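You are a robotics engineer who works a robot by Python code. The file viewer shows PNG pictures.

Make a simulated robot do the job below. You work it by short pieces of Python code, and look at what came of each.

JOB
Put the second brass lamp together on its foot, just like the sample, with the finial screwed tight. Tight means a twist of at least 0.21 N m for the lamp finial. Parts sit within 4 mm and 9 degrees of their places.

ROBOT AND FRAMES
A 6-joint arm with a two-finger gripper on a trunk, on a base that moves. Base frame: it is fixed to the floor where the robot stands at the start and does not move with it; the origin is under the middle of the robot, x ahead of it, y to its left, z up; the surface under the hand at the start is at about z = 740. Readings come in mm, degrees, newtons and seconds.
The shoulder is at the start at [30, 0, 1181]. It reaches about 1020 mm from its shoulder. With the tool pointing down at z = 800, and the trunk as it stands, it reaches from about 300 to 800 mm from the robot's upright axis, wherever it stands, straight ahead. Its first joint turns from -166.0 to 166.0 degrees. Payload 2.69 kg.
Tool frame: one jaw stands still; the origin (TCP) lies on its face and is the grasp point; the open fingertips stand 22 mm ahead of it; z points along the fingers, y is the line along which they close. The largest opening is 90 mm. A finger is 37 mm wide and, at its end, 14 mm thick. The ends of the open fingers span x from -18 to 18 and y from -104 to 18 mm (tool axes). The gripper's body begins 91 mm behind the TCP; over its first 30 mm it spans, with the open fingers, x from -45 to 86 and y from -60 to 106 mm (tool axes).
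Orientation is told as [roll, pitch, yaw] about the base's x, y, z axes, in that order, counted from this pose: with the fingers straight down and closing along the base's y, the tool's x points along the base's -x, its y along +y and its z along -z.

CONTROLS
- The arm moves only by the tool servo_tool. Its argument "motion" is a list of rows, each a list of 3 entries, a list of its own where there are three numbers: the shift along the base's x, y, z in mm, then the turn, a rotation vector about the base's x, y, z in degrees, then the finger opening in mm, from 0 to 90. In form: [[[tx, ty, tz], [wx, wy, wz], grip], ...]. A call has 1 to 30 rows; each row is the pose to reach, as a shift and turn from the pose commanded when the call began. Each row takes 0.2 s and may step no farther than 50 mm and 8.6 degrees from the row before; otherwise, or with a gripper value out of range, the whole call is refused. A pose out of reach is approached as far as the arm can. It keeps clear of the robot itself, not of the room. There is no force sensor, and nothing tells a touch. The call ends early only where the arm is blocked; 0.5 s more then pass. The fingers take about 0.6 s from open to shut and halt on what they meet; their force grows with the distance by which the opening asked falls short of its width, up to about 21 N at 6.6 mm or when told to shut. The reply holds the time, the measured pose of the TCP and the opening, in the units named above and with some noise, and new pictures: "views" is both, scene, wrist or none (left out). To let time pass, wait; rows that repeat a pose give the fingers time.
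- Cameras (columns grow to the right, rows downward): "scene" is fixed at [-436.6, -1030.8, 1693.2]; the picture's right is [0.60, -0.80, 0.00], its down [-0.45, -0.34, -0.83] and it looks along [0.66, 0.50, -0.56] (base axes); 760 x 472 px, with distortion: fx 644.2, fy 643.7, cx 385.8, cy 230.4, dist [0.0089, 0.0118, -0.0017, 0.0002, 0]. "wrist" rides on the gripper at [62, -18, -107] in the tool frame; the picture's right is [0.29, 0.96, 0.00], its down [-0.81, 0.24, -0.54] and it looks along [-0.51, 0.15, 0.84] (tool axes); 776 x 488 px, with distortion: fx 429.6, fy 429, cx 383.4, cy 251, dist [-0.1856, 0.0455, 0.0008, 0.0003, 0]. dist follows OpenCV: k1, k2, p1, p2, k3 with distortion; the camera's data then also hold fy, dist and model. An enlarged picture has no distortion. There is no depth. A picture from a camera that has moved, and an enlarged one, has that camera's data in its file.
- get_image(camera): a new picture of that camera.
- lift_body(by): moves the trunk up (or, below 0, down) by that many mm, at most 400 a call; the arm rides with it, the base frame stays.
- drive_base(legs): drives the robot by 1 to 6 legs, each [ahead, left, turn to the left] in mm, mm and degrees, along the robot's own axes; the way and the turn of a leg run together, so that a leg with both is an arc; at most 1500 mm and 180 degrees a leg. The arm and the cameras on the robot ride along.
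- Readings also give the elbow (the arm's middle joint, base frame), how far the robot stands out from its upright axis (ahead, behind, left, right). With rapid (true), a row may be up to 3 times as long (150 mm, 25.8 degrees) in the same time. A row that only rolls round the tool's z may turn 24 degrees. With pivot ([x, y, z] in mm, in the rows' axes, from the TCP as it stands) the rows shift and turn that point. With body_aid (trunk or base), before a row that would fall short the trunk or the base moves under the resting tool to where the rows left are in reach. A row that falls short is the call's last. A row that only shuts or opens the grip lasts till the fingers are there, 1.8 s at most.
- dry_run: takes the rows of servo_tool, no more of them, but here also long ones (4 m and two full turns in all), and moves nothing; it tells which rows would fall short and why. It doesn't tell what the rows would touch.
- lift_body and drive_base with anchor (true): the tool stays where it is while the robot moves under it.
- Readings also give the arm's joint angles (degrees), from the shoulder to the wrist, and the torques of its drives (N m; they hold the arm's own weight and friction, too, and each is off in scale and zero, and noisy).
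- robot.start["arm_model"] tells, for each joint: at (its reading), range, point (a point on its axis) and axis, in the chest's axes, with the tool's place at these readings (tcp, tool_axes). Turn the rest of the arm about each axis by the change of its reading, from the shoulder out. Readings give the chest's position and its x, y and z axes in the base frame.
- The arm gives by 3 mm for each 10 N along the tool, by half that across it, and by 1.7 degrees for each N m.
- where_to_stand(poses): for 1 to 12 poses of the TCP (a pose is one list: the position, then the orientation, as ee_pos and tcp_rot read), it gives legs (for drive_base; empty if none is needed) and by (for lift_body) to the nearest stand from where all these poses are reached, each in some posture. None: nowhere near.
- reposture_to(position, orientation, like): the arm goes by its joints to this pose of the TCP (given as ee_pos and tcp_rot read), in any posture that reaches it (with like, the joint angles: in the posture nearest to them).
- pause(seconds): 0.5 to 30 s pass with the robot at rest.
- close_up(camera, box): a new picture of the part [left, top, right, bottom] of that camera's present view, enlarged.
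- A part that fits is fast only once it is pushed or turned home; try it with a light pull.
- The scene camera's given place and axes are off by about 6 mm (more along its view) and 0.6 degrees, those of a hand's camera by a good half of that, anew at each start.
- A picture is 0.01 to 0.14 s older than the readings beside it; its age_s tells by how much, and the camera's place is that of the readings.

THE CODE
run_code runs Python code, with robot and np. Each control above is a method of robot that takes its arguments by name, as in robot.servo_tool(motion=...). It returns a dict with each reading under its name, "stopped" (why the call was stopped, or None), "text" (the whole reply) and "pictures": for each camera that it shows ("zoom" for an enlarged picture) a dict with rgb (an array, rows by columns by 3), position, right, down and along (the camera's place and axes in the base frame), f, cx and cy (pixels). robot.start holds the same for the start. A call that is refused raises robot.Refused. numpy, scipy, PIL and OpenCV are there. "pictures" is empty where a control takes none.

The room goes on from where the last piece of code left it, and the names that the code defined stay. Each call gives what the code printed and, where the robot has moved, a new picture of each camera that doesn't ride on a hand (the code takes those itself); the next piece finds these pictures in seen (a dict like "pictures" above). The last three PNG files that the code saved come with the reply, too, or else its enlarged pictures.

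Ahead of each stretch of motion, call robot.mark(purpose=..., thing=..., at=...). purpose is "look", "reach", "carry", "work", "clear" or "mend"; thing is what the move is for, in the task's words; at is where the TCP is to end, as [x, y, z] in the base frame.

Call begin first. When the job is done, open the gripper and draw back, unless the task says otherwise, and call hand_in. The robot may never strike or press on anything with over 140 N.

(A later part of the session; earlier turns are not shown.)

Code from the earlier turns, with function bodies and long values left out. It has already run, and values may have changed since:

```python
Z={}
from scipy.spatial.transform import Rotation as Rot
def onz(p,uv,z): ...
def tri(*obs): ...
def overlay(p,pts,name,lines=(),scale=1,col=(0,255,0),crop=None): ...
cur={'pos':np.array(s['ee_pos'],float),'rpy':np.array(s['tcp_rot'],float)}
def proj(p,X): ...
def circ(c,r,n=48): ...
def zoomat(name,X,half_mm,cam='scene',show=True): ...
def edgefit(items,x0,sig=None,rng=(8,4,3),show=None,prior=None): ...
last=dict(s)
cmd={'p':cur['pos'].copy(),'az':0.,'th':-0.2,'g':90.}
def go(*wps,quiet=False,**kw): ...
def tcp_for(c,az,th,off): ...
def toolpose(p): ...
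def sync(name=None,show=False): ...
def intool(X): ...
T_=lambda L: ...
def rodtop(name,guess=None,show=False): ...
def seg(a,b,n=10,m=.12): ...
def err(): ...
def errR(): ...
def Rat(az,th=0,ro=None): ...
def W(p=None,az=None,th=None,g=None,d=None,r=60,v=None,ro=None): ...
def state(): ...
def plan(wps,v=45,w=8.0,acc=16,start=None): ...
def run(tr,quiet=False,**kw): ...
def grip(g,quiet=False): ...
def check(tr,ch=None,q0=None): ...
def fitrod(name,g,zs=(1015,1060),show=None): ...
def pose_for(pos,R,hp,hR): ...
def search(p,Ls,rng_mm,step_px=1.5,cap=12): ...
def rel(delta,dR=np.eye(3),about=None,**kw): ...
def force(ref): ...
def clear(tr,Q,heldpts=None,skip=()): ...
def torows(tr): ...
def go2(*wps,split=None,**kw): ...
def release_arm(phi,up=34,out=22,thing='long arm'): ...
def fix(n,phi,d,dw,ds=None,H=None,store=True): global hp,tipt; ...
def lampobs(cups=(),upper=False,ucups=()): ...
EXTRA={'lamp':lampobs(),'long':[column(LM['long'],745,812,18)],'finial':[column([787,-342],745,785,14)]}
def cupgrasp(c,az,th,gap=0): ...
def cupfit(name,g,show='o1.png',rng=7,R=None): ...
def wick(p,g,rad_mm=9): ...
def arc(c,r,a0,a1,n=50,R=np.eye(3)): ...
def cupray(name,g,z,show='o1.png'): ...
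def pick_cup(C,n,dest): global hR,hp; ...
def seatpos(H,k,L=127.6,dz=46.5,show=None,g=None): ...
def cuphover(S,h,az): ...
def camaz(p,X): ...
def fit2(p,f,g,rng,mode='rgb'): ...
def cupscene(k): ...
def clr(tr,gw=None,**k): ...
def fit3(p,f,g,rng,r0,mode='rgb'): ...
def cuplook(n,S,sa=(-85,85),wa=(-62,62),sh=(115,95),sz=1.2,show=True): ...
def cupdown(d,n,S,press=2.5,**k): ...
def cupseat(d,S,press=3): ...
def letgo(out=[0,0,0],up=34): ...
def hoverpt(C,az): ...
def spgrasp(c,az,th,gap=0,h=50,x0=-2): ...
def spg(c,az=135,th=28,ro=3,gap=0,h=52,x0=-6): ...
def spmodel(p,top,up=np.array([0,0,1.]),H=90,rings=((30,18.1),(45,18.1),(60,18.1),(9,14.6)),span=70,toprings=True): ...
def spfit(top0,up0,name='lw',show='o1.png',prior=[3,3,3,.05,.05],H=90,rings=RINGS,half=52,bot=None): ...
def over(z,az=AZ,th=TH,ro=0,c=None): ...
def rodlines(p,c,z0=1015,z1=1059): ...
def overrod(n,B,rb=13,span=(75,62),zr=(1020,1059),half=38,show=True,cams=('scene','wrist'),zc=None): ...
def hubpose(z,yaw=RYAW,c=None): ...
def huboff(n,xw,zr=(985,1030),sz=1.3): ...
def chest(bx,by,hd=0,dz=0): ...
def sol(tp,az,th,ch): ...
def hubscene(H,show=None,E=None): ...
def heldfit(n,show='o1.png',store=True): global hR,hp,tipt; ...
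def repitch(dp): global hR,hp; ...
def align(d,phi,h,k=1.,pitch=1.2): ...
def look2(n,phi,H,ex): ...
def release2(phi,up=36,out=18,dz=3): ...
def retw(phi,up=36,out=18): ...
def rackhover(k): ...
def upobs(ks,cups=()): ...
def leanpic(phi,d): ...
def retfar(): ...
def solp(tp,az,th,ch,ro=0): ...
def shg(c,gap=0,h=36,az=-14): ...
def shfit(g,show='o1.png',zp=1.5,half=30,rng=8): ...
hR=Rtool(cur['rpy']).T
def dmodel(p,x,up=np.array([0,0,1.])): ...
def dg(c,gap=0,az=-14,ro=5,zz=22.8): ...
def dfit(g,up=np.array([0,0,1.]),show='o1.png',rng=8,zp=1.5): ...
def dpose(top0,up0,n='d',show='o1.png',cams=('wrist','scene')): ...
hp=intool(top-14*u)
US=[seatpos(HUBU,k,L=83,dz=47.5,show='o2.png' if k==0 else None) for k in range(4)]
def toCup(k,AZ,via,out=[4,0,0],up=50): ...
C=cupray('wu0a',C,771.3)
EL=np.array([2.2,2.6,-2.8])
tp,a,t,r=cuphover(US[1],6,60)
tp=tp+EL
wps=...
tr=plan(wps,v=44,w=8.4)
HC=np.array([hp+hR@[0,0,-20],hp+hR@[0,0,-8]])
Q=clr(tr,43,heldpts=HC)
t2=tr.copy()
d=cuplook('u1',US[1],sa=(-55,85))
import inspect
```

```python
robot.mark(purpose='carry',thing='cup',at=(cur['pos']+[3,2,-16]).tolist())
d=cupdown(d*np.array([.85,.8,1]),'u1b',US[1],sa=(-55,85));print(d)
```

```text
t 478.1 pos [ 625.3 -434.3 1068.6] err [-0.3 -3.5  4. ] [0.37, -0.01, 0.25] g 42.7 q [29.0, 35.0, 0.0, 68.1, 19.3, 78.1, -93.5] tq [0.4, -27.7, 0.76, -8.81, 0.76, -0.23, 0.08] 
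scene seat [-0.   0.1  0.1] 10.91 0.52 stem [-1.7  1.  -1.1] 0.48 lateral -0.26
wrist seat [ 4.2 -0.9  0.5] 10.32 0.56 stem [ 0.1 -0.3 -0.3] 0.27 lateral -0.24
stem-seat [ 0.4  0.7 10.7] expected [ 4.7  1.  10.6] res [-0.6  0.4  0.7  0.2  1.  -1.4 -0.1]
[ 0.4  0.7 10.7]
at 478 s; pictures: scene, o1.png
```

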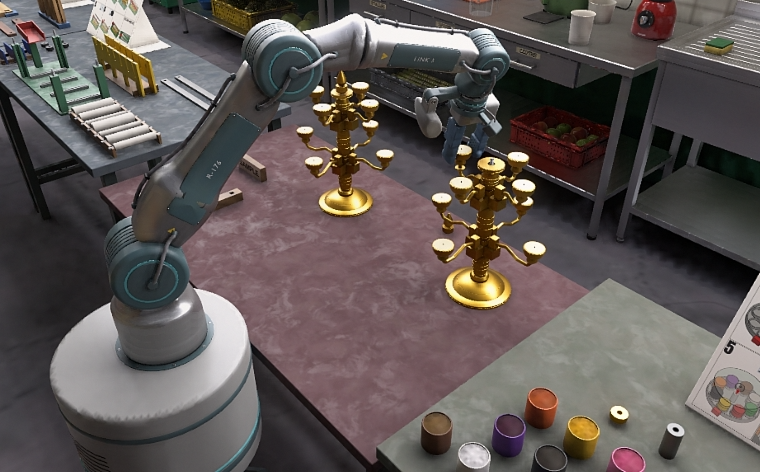

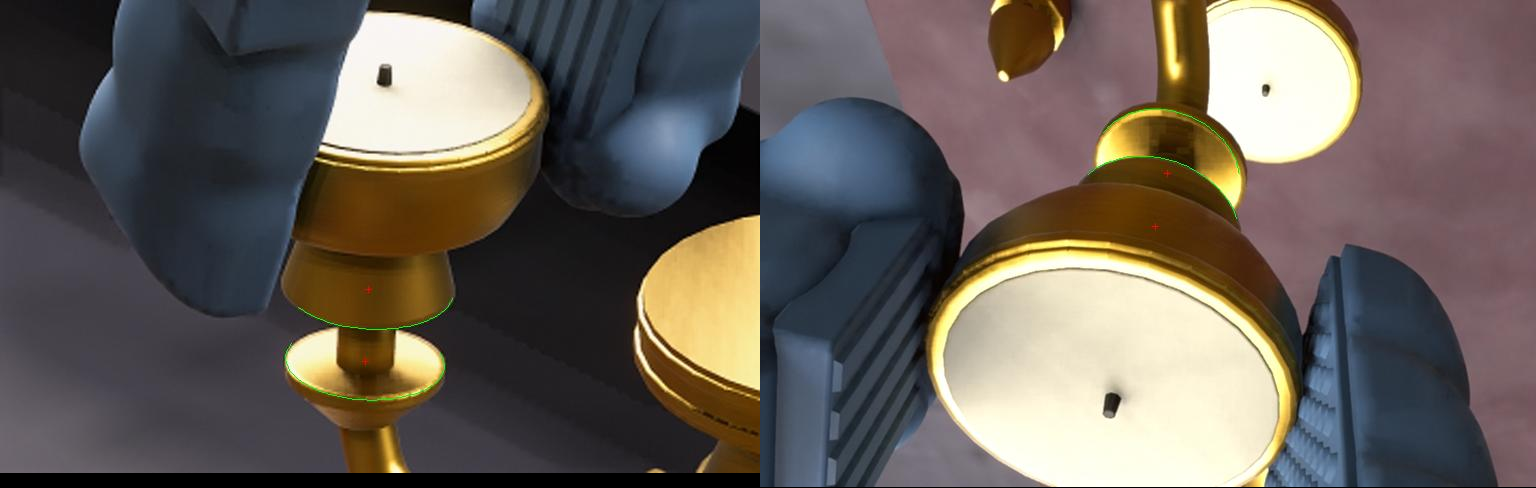

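```python
robot.mark(purpose='carry',thing='cup',at=(cur['pos']+[0,0,-6]).tolist())
cupseat(np.array([0.1,0.1,10.7]),US[1],press=2.5)
```

```text
t 478.9 pos [ 624.3 -434.  1063.7] err [-1.3 -3.1  5.4] [0.32, 0.04, 0.2] g 42.7 q [29.1, 35.2, 0.0, 68.8, 19.4, 77.3, -93.8] tq [-0.3, -26.45, 1.34, -9.05, 0.64, -0.08, 0.16] 
force 1.9540965039878253
t 479.6 pos [ 623.9 -433.4 1057.7] err [-1.6 -2.5  6.3] [0.28, 0.01, 0.2] g 42.7 q [29.0, 35.2, 0.0, 69.4, 19.4, 76.5, -94.0] tq [-0.99, -26.3, 0.67, -8.34, 0.58, -0.07, 0.05] 
force 2.190350391082177
at 480 s; pictures: scene, s1.png, w1z.png
```

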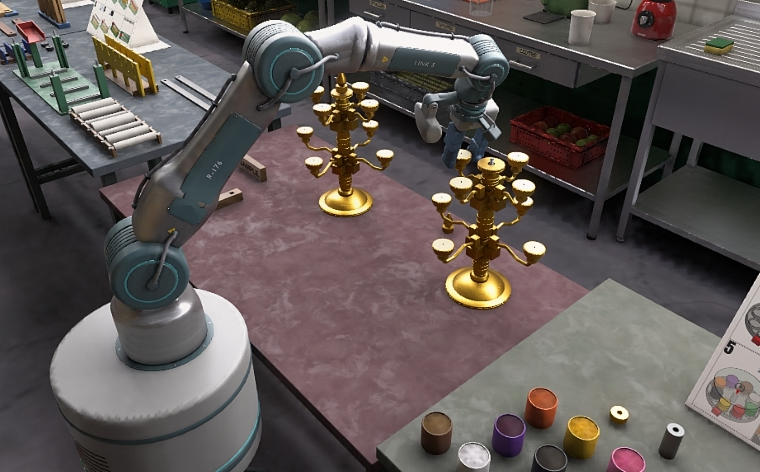

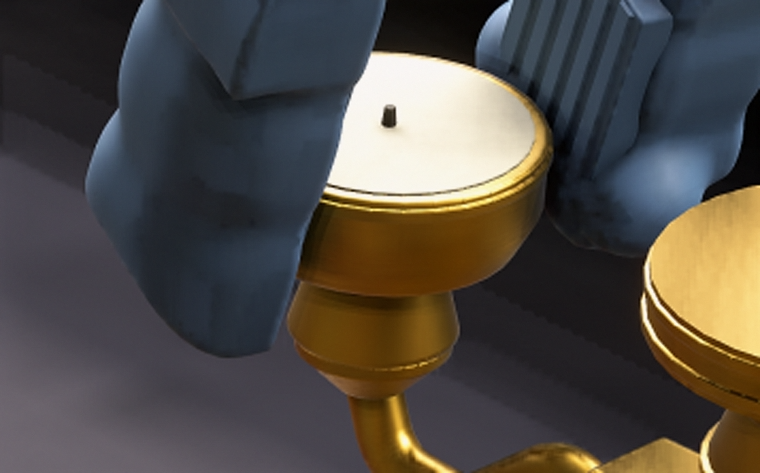

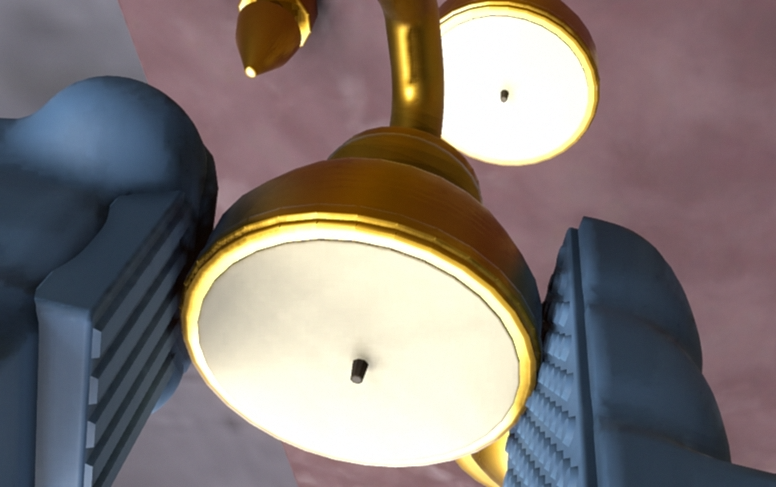

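```python
FIN=np.array([787,-342,740.])
zoomat('f_s',FIN+[0,0,28],45);zoomat('f_w',FIN+[0,0,28],45,'wrist');zoomat('samp',[733.3,-44.1,1092],45)
for k in ['f_s','f_w','samp']: print(k,{a:np.round(Z[k][a],2) for a in ['position','f','cx','cy']})
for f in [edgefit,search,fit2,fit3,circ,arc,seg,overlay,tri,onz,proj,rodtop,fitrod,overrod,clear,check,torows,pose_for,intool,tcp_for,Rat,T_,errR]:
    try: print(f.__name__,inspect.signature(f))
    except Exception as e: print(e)
print(EXTRA.keys())
```

```text
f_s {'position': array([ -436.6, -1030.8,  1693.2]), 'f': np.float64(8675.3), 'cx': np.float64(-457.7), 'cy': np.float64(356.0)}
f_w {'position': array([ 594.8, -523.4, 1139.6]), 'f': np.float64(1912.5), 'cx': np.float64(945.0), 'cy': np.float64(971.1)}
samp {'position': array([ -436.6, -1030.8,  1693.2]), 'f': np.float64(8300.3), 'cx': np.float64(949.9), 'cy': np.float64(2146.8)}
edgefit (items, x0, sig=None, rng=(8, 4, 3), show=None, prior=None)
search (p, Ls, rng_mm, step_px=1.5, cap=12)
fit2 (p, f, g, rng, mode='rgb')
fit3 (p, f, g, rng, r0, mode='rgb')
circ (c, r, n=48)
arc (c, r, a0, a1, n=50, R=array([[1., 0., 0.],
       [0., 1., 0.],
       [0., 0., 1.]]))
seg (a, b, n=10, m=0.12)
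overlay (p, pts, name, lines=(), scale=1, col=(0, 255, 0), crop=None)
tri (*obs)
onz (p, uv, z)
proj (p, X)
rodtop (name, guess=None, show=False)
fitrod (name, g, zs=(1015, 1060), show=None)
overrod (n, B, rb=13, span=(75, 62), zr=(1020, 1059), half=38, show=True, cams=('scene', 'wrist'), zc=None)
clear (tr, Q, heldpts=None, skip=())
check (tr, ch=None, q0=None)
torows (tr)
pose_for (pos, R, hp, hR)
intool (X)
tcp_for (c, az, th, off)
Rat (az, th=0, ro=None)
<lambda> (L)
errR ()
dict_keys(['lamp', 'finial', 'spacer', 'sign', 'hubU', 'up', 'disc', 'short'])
at 480 s; pictures: f_s.png, f_w.png, samp.png
```

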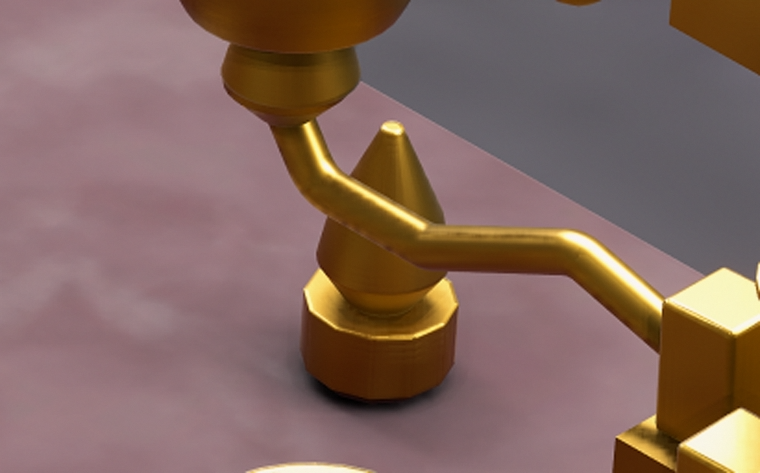

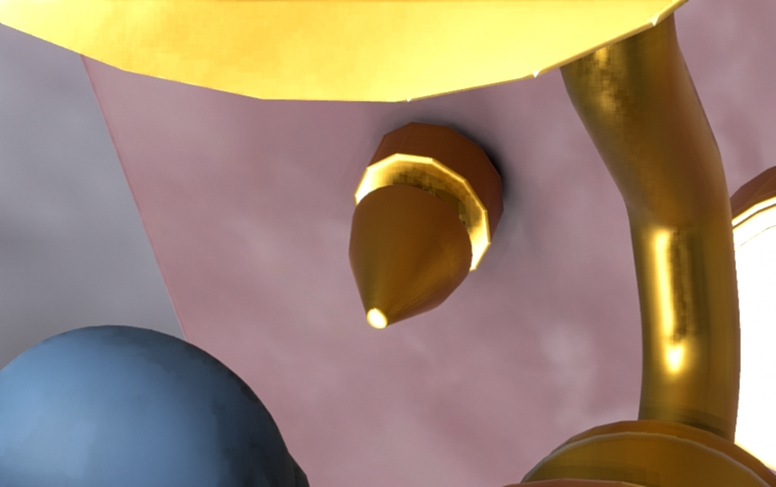

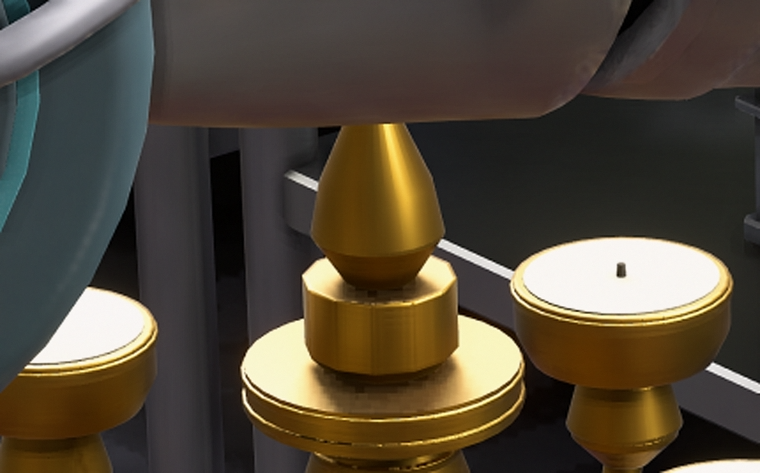

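```python
from scipy.optimize import least_squares
from PIL import Image
def crop(p,box,s,name):
    im=Image.fromarray(p['rgb'].astype(np.uint8)).crop(box);im=im.resize((im.width*s,im.height*s),Image.BICUBIC)
    a=(np.array(im)/255.)**.7*255;Image.fromarray(a.astype(np.uint8)).save(name)
crop(Z['f_s'],(280,230,480,420),5,'c1.png');crop(Z['f_w'],(330,100,530,340),4,'c2.png')
print(tri((Z['f_s'],(392,127)),(Z['f_w'],(377,318))))
```

```text
(array([ 786.1, -343.6,  793.3]), [0.1783967388670955, 0.17839673886700055])
at 480 s; pictures: c1.png, c2.png
```

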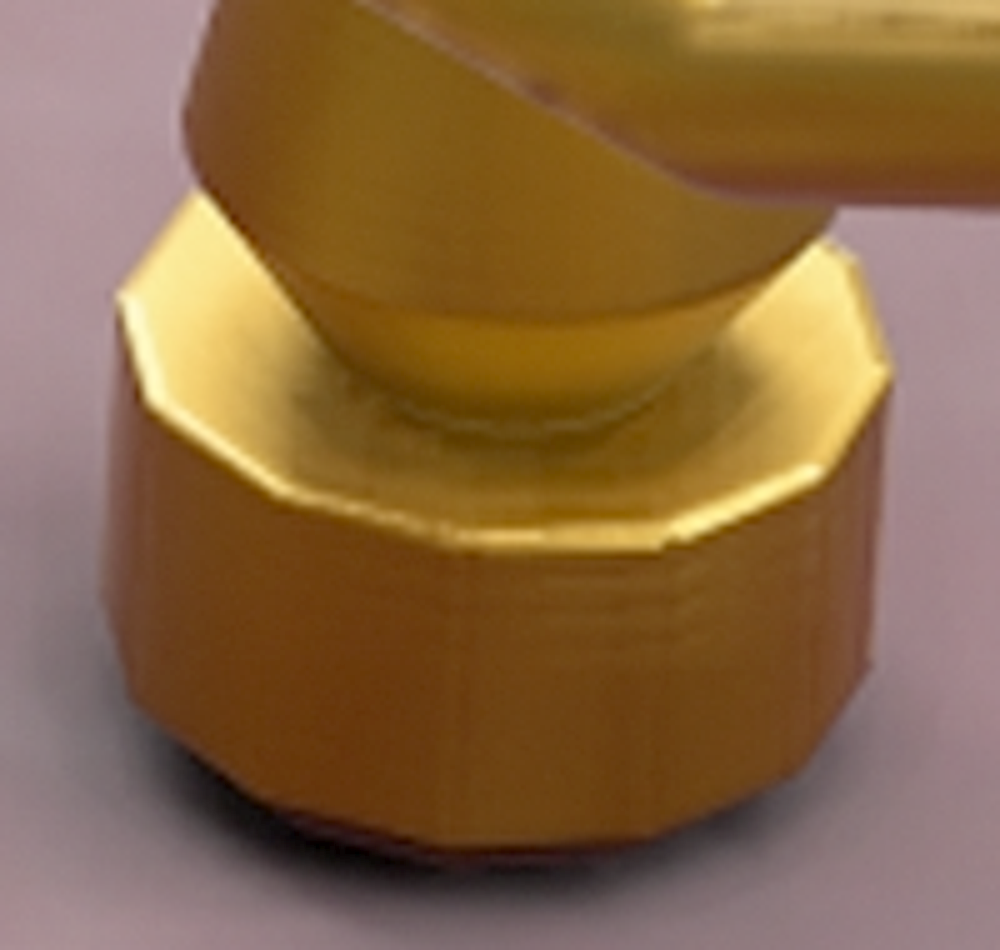

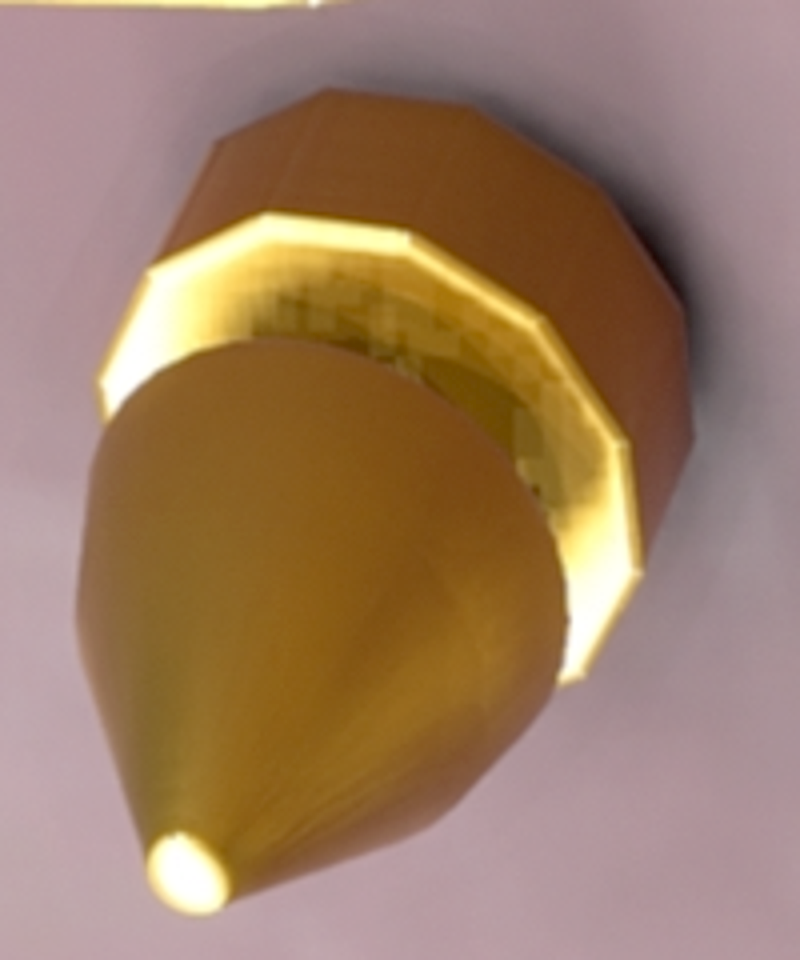

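```python
def c2u(pts,box,s): return (np.array(pts,float)+.5)/s-.5+np.array(box[:2])
st=c2u([(117,295),(148,410),(272,500),(455,550),(665,550),(822,478),(892,375),(855,255)],(280,230),5)
sb=c2u([(100,595),(130,700),(255,800),(445,848),(650,838),(800,770),(873,665)],(280,230),5)
wt=c2u([(97,383),(147,271),(266,212),(410,232),(543,318),(628,442),(643,574),(582,680)],(330,100),4)
wb=c2u([(214,142),(328,88),(470,106),(598,186),(683,308),(695,437)],(330,100),4)
def nutv(x,z): 
    a=np.radians(x[3]+30*np.arange(12));return np.c_[x[0]+x[2]*np.cos(a),x[1]+x[2]*np.sin(a),np.full(12,z)]
def nres(x,obs):
    r=[]
    for p,pts,iz in obs:
        u=proj(p,nutv(x,x[iz]))
        for q in pts:
            j=np.argmin(np.linalg.norm(u-q,axis=1));r+=list(u[j]-q)
    return np.array(r)
for obs in ([(Z['f_s'],st,4),(Z['f_s'],sb,5),(Z['f_w'],wt,4),(Z['f_w'],wb,5)],):
  best=None
  for a0 in (0,10,20):
    s=least_squares(nres,[786.1,-343.6,14.5,a0,755,742],args=(obs,))
    if best is None or s.cost<best.cost: best=s
  print(best.x,best.cost,np.round(best.fun,1))
NF=best.x
print('flat width',2*NF[2]*np.cos(np.radians(15)),'flat normals at',(NF[3]+15)%30)
print(Rat(50,0))
```

```text
[ 786.3 -343.5   15.1   26.3  754.1  740.2] 27.031424960176242 [-1.4 -0.2 -1.1 -0.7 -0.1 -0.   1.4 -0.3 -0.5 -2.2 -0.7 -0.8 -0.9 -0.7 -0.6  0.9 -1.8 -1.1 -1.3  0.5 -0.8 -0.8 -0.8 -0.6 -1.9 -0.4 -0.9  0.1 -1.7
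  0.5 -0.8 -2.  -0.1 -1.2 -1.1  0.1 -0.8 -0.5 -0.6 -1.1 -0.8 -0.9 -1.  -1.2 -0.1 -2.2 -0.4 -1.1 -0.6 -1.  -0.6 -1.2  0.  -0.5 -0.7  0.  -0.4  0.2]
flat width 29.08375438276571 flat normals at 11.282580382257109
[[-0.6 -0.8 -0. ]
 [-0.8  0.6  0. ]
 [ 0.   0.  -1. ]]
at 480 s; pictures: none, as the robot has not moved
```

```python
EXTRA['up']=upobs((0,1,2,3),(0,1,2,3))
FIN=np.array([786.3,-343.5,738.3])
s0=state();s0[5]=56
Ry=Rat(cmd['az'],cmd['th'])[:,1]
for az in (41.3,71.3):
    Ryf=Rat(az,0,0)[:,1]
    H=FIN+Ryf*(15.7+7)+[0,0,22.7+30]-np.array([-2,-3,3])
    wps=[W(d=3*Ry+[0,0,4],r=2,v=5),W(d=[0,4,42],r=25,v=25),W(p=[H[0]-20,H[1]+10,1100],r=110),W(p=H+[0,0,120],az=az,th=0,ro=0,g=52,r=80),W(p=H,v=25)]
    tr=plan(wps,start=s0);print(az,len(tr),H);Q=clr(tr);print(np.round(Q[-1]))
    
```

```text
41.3 16 [ 773.3 -323.4  788. ]
rows 16 err 0.0 min [ 10.   34.6   0.   39.5  -0.1  68.1 -93.4] max [ 28.4  70.7   0.   69.8  18.9  85.6 -51.3] step [3.3 4.9 0.  7.4 4.1 3.1 5.8]
clearances under 40 mm: {('rod', 'camera'): (35, 0), ('hubU', 'fingers'): (39, 0), ('up', 'fingers'): (-22, 0), ('disc', 'fingers'): (25, 0), ('short', 'fingers'): (38, 0), ('sample', 'housing'): (17, 15), ('lamp', 'camera'): (35, 13), ('finial', 'fingers'): (-14, 14)}
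[ 10.  71.   0.  41.  -0.  68. -51.]
71.3 16 [ 766.8 -333.2  788. ]
rows 16 err 0.0 min [ 10.8  34.7   0.   37.3  -0.1  66.7 -93.4] max [ 28.4  69.5   0.   69.8  18.9  87.  -78.6] step [3.2 5.5 0.  8.2 3.9 3.1 4.1]
clearances under 40 mm: {('rod', 'camera'): (35, 0), ('hubU', 'fingers'): (39, 0), ('up', 'fingers'): (-22, 0), ('disc', 'fingers'): (25, 0), ('short', 'fingers'): (38, 0), ('lamp', 'housing'): (32, 13), ('finial', 'fingers'): (-14, 14)}
[ 11.  69.   0.  44.  -0.  67. -82.]
at 480 s; pictures: none, as the robot has not moved
```

```python
az=71.3;Ryf=Rat(az,0,0)[:,1]
H=FIN+Ryf*(15.7+9)+[0,0,22.7+32]-np.array([-2,-3,3])
w0=letgo([0,4,0],up=42)
robot.mark(purpose='reach',thing='finial',at=(FIN+Ryf*15.7+[0,0,23]).tolist())
wps=w0+[W(p=[H[0]-20,H[1]+10,1100],r=110),W(p=H+[0,0,120],az=az,th=0,ro=0,g=54,r=80),W(p=H,v=22)]
go(*wps);sync('fw0',True)
zoomat('f_s2',FIN+[0,0,28],55);zoomat('f_w2',FIN+[0,0,22],36,'wrist')
```

```text
t 484.3 pos [ 764.8 -334.5  793.8] err [-0.1 -1.9  3.8] [0.63, 0.38, 0.04] g 54.4 q [11.3, 67.9, 0.0, 45.7, 0.6, 66.6, -82.9] tq [0.16, -34.97, 1.36, -7.98, -0.13, -0.2, 0.09]
at 484 s; pictures: scene, fw0.png, f_s2.png, f_w2.png
```

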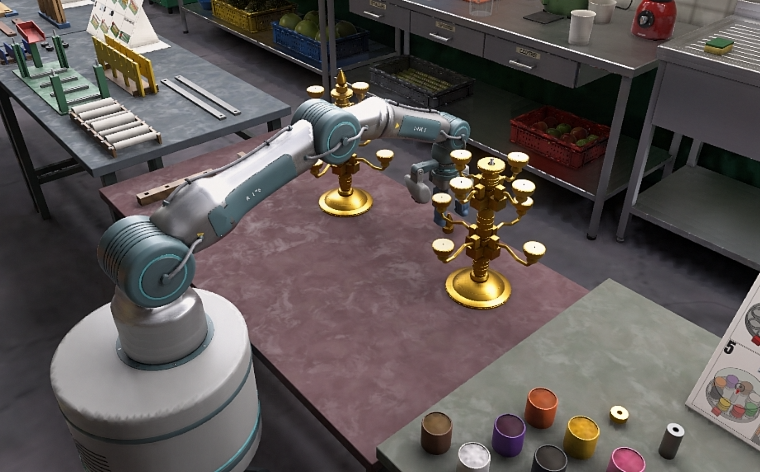

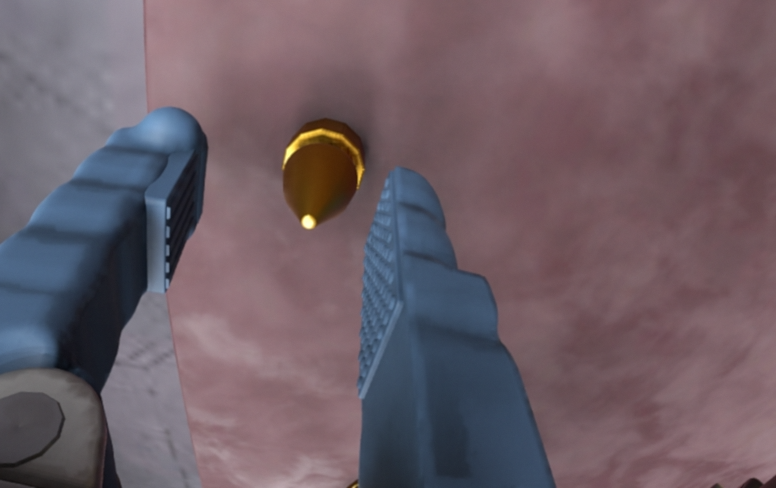

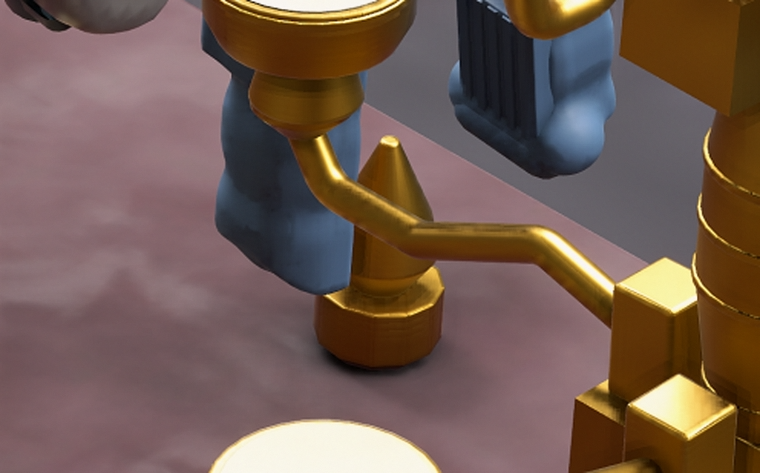

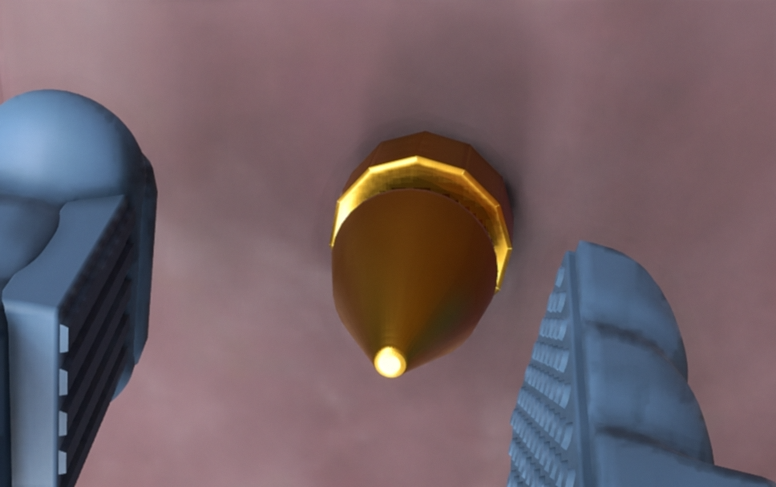

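```python
crop(Z['f_w2'],(310,110,540,400),4,'c2.png')
import cv2
def bright_centroid(p,uv,r=22,thr=235):
    im=p['rgb'].astype(float);x0,y0=int(uv[0]-r),int(uv[1]-r);s=im[y0:y0+2*r,x0:x0+2*r];m=(s[...,0]>thr)&(s[...,1]>thr*.8)
    yy,xx=np.nonzero(m);return np.array([xx.mean()+x0,yy.mean()+y0]),np.sqrt(m.sum()/np.pi)
print(bright_centroid(Z['f_w2'],(390,362)))
```

```text
(array([388.3, 362.5]), np.float64(13.692498784453214))
at 484 s; pictures: c2.png
```

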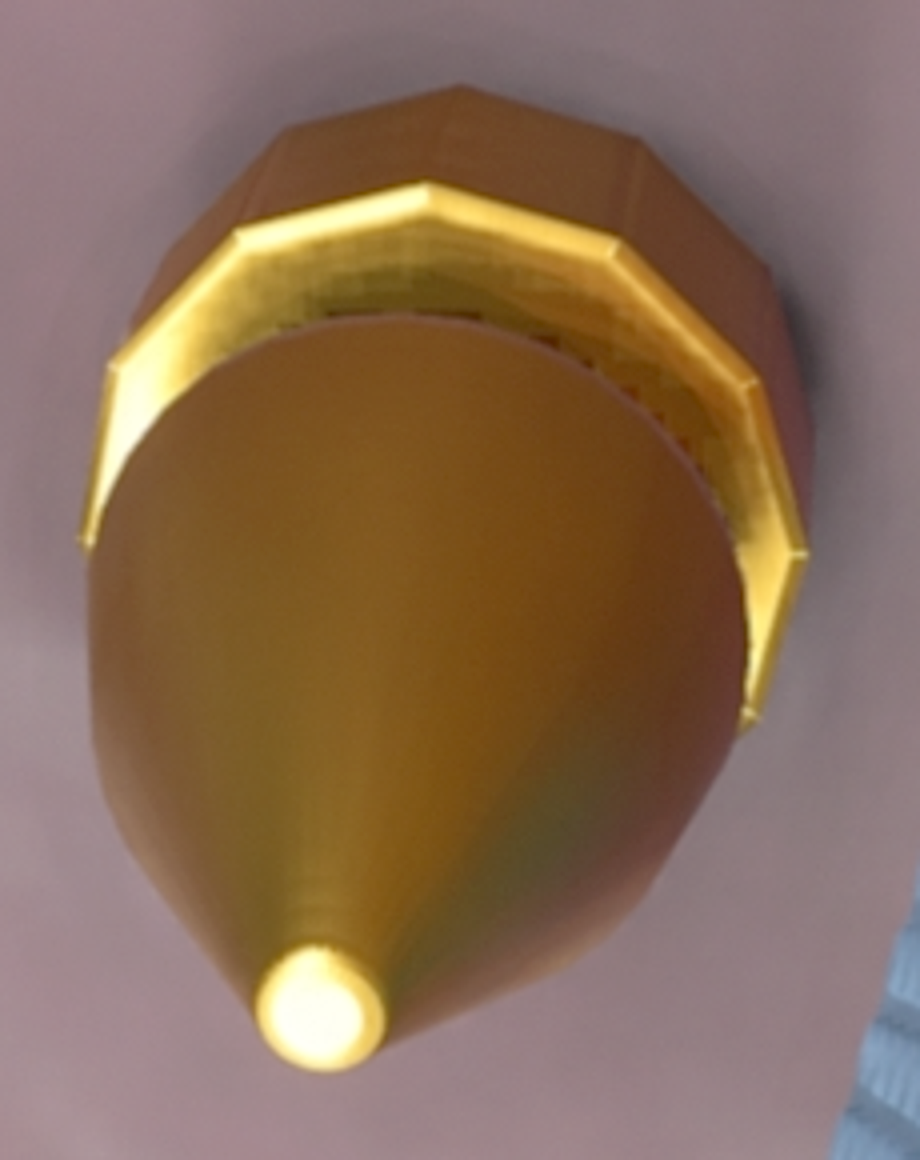

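```python
wt2=c2u([(78,541),(109,365),(235,231),(428,181),(617,238),(758,380),(808,553),(762,718)],(310,110),4)
wb2=c2u([(168,248),(285,128),(460,84),(640,136),(770,266),(816,430)],(310,110),4)
tip2=c2u([(321,1008)],(310,110),4)
p=Z['f_w2']
def res2(x,R=None):
    y=np.r_[x[0],x[1],15.05 if R is None else R,x[2],x[3],x[3]-x[4]]
    return np.r_[nres(y,[(p,wt2,4),(p,wb2,5)]),(proj(p,np.array([[x[0],x[1],x[3]+x[5]]]))-tip2).ravel()]
for R in (14.9,15.05,15.2):
    s=least_squares(res2,[786.3,-343.5,26.3,754,14,39.2],args=(R,));print(R,s.x,np.round(s.cost,1),'tool',intool(np.r_[s.x[:2],s.x[3]]))
print(np.round(s.fun,1),cur['pos'],cur['rpy'],err(),errR())
```

```text
14.9 [ 784.2 -344.6   26.4  757.8   13.7   38.2] 2.2 tool [  3.7 -22.   35.7]
15.05 [ 784.5 -344.    26.4  756.4   13.9   38.6] 2.2 tool [  3.1 -22.   37.2]
15.2 [ 784.7 -343.4   26.4  755.    14.    39. ] 2.2 tool [  2.4 -22.1  38.6]
[ 0.2 -0.5  0.1 -0.3  0.2  0.1 -0.9  0.9  0.4  0.4  0.3 -0.7  0.2  0.1 -0.3  0.1 -0.2  0.9  0.1 -0.3  0.2 -0.3  0.1 -0.3  0.  -0.4  0.   0.3 -0.2
 -0.1] [ 764.8 -334.5  793.8] [ 0.6 -0.5 71.3] [-0.1 -1.9  3.8] [0.6 0.4 0. ]
at 484 s; pictures: none, as the robot has not moved
```

```python
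Rt=Rat(cmd['az'],cmd['th'])
dl=Rt@np.array([3.0,-5.4,0]);dR=Rot.from_rotvec(np.radians([-.5,-.3,0])).as_matrix()
robot.mark(purpose='reach',thing='finial',at=(cur['pos']+dl+[0,0,-29.5]).tolist())
w1=rel(dl*.8+[0,0,-16],dR,r=8,g=44);w2=rel(dl+[0,0,-29.3],dR,g=42,v=6)
ref=last['joint torques'][1]
go(w1,w2,v=12);print(force(ref));sync()
zoomat('f_s3',FIN+[0,0,20],36);
zoomat('f_w3',FIN+[0,0,22],32,'wrist');crop(Z['f_w3'],(200,20,620,488),2,'c2.png')
```

```text
t 485.5 pos [ 769.8 -338.3  764.4] err [ 0.8 -1.2  3.7] [0.32, 0.25, 0.04] g 42.9 q [11.3, 70.9, 0.0, 43.9, 0.0, 64.9, -82.6] tq [0.31, -35.12, 1.16, -8.19, -0.1, -0.2, 0.03] 
-0.19947853930787252
at 486 s; pictures: scene, f_s3.png, f_w3.png, c2.png
```

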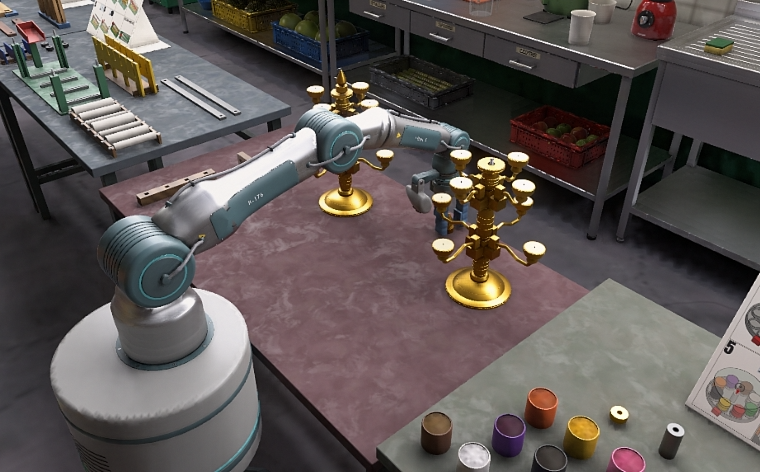

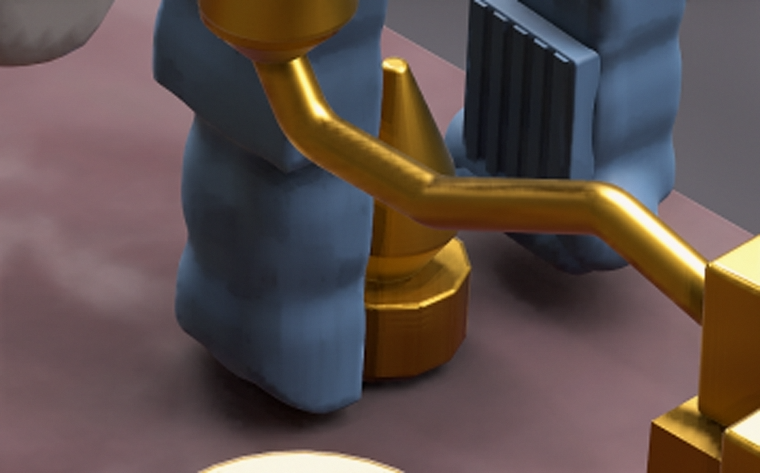

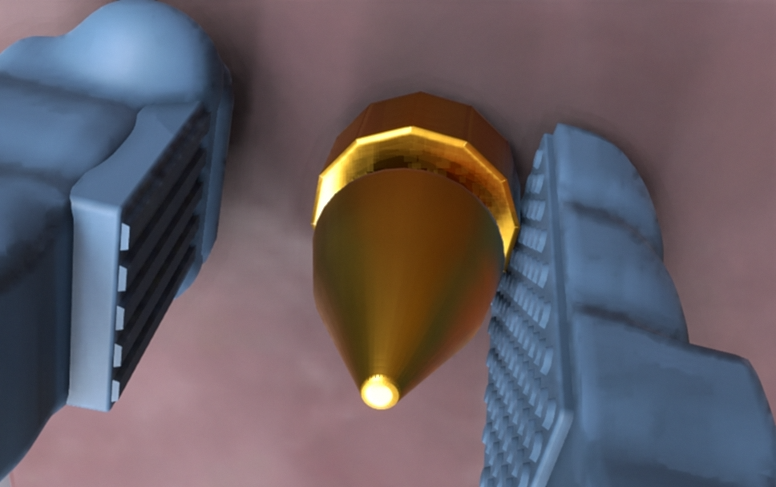

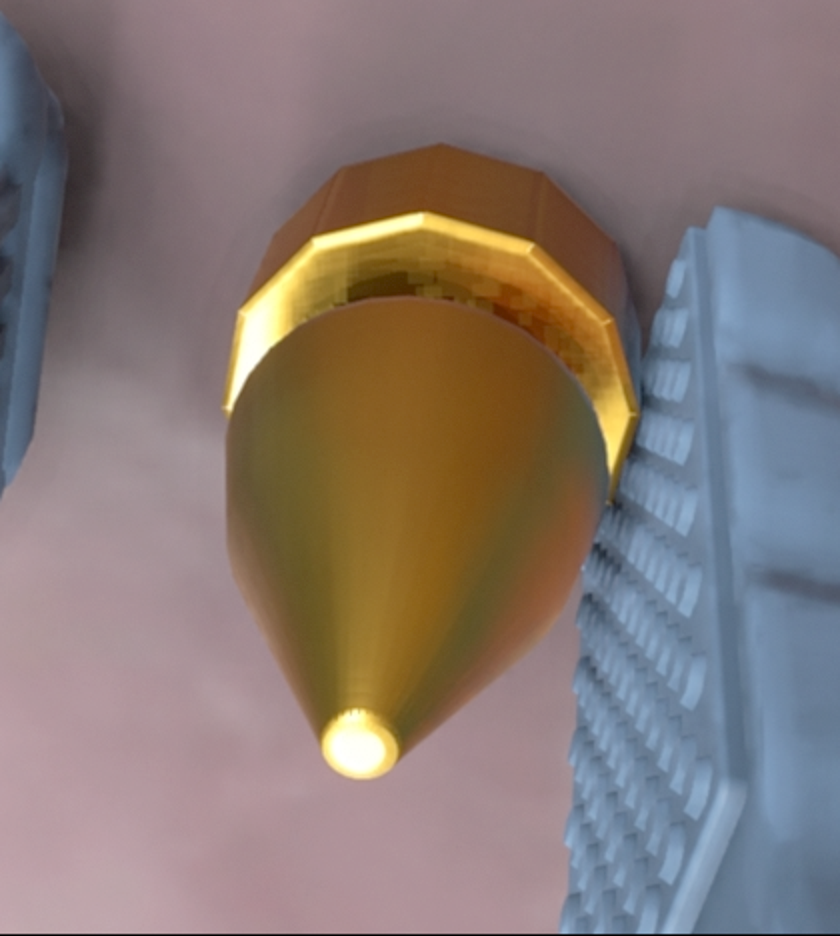

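```python
wt3=c2u([(222,409),(239,311),(312,238),(423,211),(533,241),(611,320),(639,413)],(200,20),2)
wb3=c2u([(274,236),(342,168),(441,143),(543,172),(617,249)],(200,20),2)
tip3=c2u([(360,744)],(200,20),2)
p=Z['f_w3']
def res3(x,R):
    y=np.r_[x[0],x[1],R,x[2],x[3],x[3]-x[4]]
    return np.r_[nres(y,[(p,wt3,4),(p,wb3,5)]),(proj(p,np.array([[x[0],x[1],x[3]+x[5]]]))-tip3).ravel()]
for R in (14.9,15.05,15.2):
    s=least_squares(res3,[784.5,-344,26.3,756,14,39.2],args=(R,));print(R,s.x,np.round(s.cost,1),'tool',intool(np.r_[s.x[:2],s.x[3]]))
print(cur['pos'])
```

```text
14.9 [ 784.7 -345.6   26.5  757.1   13.2   38.3] 7.8 tool [  2.1 -16.4   7.3]
15.05 [ 784.8 -345.    26.5  756.    13.3   38.7] 7.8 tool [  1.5 -16.4   8.5]
15.2 [ 785.  -344.4   26.5  754.8   13.5   39.1] 7.8 tool [  0.9 -16.3   9.6]
[ 769.8 -338.3  764.4]
at 486 s; pictures: none, as the robot has not moved
```

```python
ref=last['joint torques'][1]
go(W(d=[0,0,-2.0],g=34),v=3);print(force(ref));grip(0);sync()
zoomat('f_s4',FIN+[0,0,20],36);
zoomat('f_w4',FIN+[0,0,22],32,'wrist');crop(Z['f_w4'],(200,20,620,488),2,'c2.png')
```

```text
t 486.4 pos [ 769.4 -338.5  762.9] err [ 0.4 -1.3  4.2] [0.45, 0.29, 0.06] g 33.4 q [11.3, 71.0, 0.0, 44.0, 0.0, 64.8, -82.7] tq [0.07, -34.56, 1.12, -8.53, -0.07, -0.14, 0.06] 
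0.7451754723901253
t 487.0 pos [ 769.6 -337.8  764.1] err [ 0.5 -0.6  5.4] [0.39, 0.47, 0.15] g 28.4 q [11.3, 71.1, 0.0, 43.7, 0.0, 65.1, -82.7] tq [1.39, -33.55, 0.81, -8.17, -0.15, -0.53, -0.02]
at 487 s; pictures: scene, f_s4.png, f_w4.png, c2.png
```

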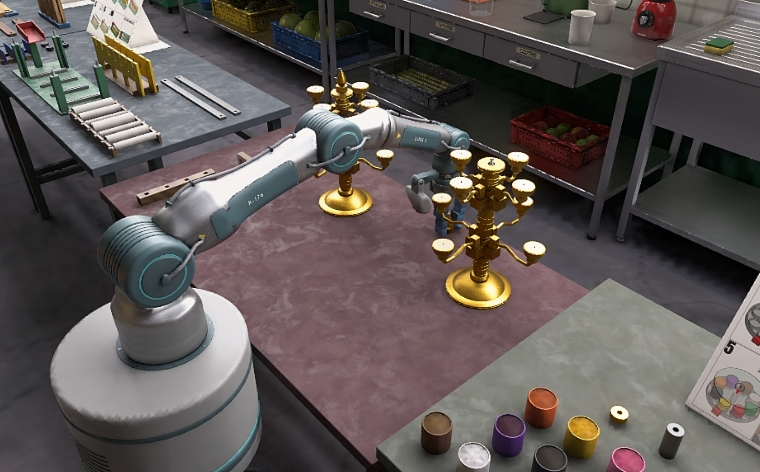

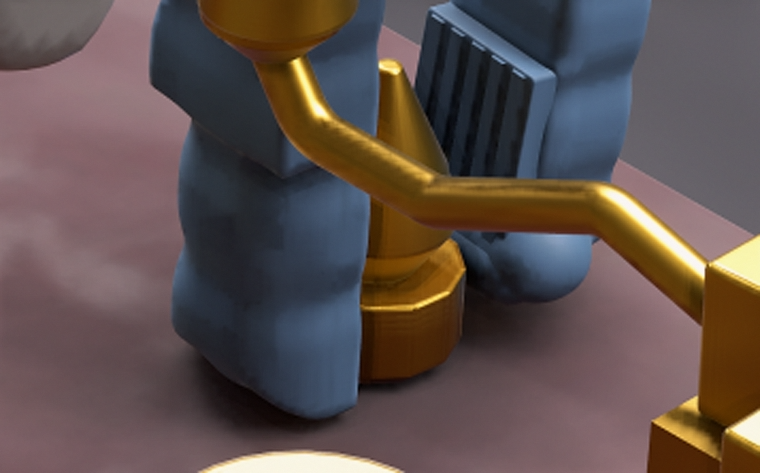

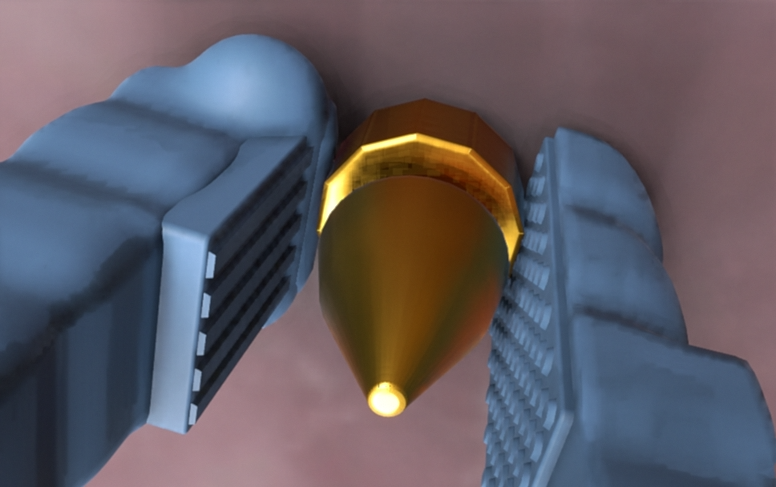

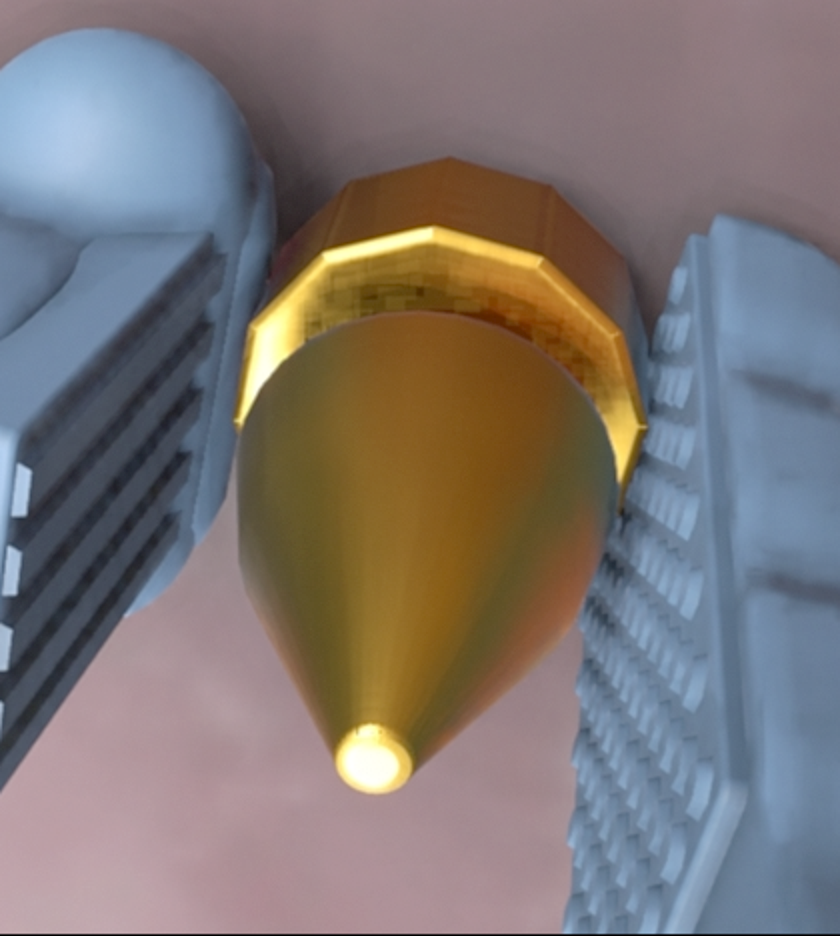

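```python
from scipy.ndimage import map_coordinates,gaussian_filter
RN=15.1;HN=13.8;HT=38.9
def finmodel(x):
    """x: nut-top centre (tool), tilts about tool x,y, spin. returns lists of polylines in tool frame"""
    Rm=Rot.from_rotvec(np.radians([x[3],x[4],0])).as_matrix();c=np.array(x[:3])
    def V(a,z): a=np.radians(a+x[5]);return c+Rm@np.array([RN*np.cos(a),RN*np.sin(a),z])
    L=[]
    for a in (-75,-45,-15,15,45): L.append(np.array([V(a,0)*(1-t)+V(a+30,0)*t for t in np.linspace(.12,.88,9)]))
    for a in (-45,-15,15): L.append(np.array([V(a,HN)*(1-t)+V(a+30,HN)*t for t in np.linspace(.12,.88,9)]))
    an=np.radians(np.linspace(60,300,17))
    L.append(np.array([c+Rm@np.array([2.0*np.cos(a),2.0*np.sin(a),-HT]) for a in an]))
    return L
def finfit(p,x0,name=None,rngs=(9,4,3),free=(0,1,2,3,4,5)):
    Pp,Rr=toolpose(p);im=gaussian_filter(p['rgb'].astype(float),(0.8,0.8,0));x=np.array(x0,float);free=list(free)
    pj=lambda L:[proj(p,Pp+l@Rr.T) for l in L]
    for rg in rngs:
        U=pj(finmodel(x));T=[];N=[]
        for u in U:
            t=np.gradient(u,axis=0);t/=np.linalg.norm(t,axis=1)[:,None];n=np.c_[t[:,1],-t[:,0]];s=np.arange(-rg,rg+.01,.25)
            for q,nn in zip(u,n):
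                pts=q+s[:,None]*nn;v=np.stack([map_coordinates(im[...,c],[pts[:,1],pts[:,0]],order=1) for c in range(3)],1)
                g=np.linalg.norm(np.gradient(v,axis=0),axis=1);T.append(pts[np.argmax(g)]);N.append(nn)
        T=np.array(T);N=np.array(N)
        def f(y):
            z=x.copy();z[free]=y;return ((np.vstack(pj(finmodel(z)))-T)*N).sum(1)
        s=least_squares(f,x[free],loss='soft_l1',f_scale=.5);x[free]=s.x
    if name:
        im2=np.ascontiguousarray(p['rgb'].astype(np.uint8)).copy()
        for u in pj(finmodel(x)): cv2.polylines(im2,[np.round(u*16).astype(np.int32)],False,(0,255,0),1,cv2.LINE_AA,4)
        Image.fromarray(im2).save(name)
    return x,np.median(np.abs(s.fun))
for k,x0 in (('f_w2',[3.1,-22,37.2,0,0,0]),('f_w3',[1.5,-16.4,8.5,0,0,0]),('f_w4',[1.2,-15.6,7.2,0,0,0])):
    print(k,finfit(Z[k],x0,k+'o.png'))
```

```text
f_w2 (array([  3.2, -22. ,  36.5,   0.7,   0.2,   0.2]), np.float64(0.25778168973018944))
f_w3 (array([  1.8, -16.4,   7.5,   0.1,  -0.6,   0. ]), np.float64(0.2117389027300962))
f_w4 (array([  1.8, -16. ,   6.6,   0.3,  -0.6,   0.2]), np.float64(0.24483822671004563))
at 487 s; pictures: f_w2o.png, f_w3o.png, f_w4o.png
```

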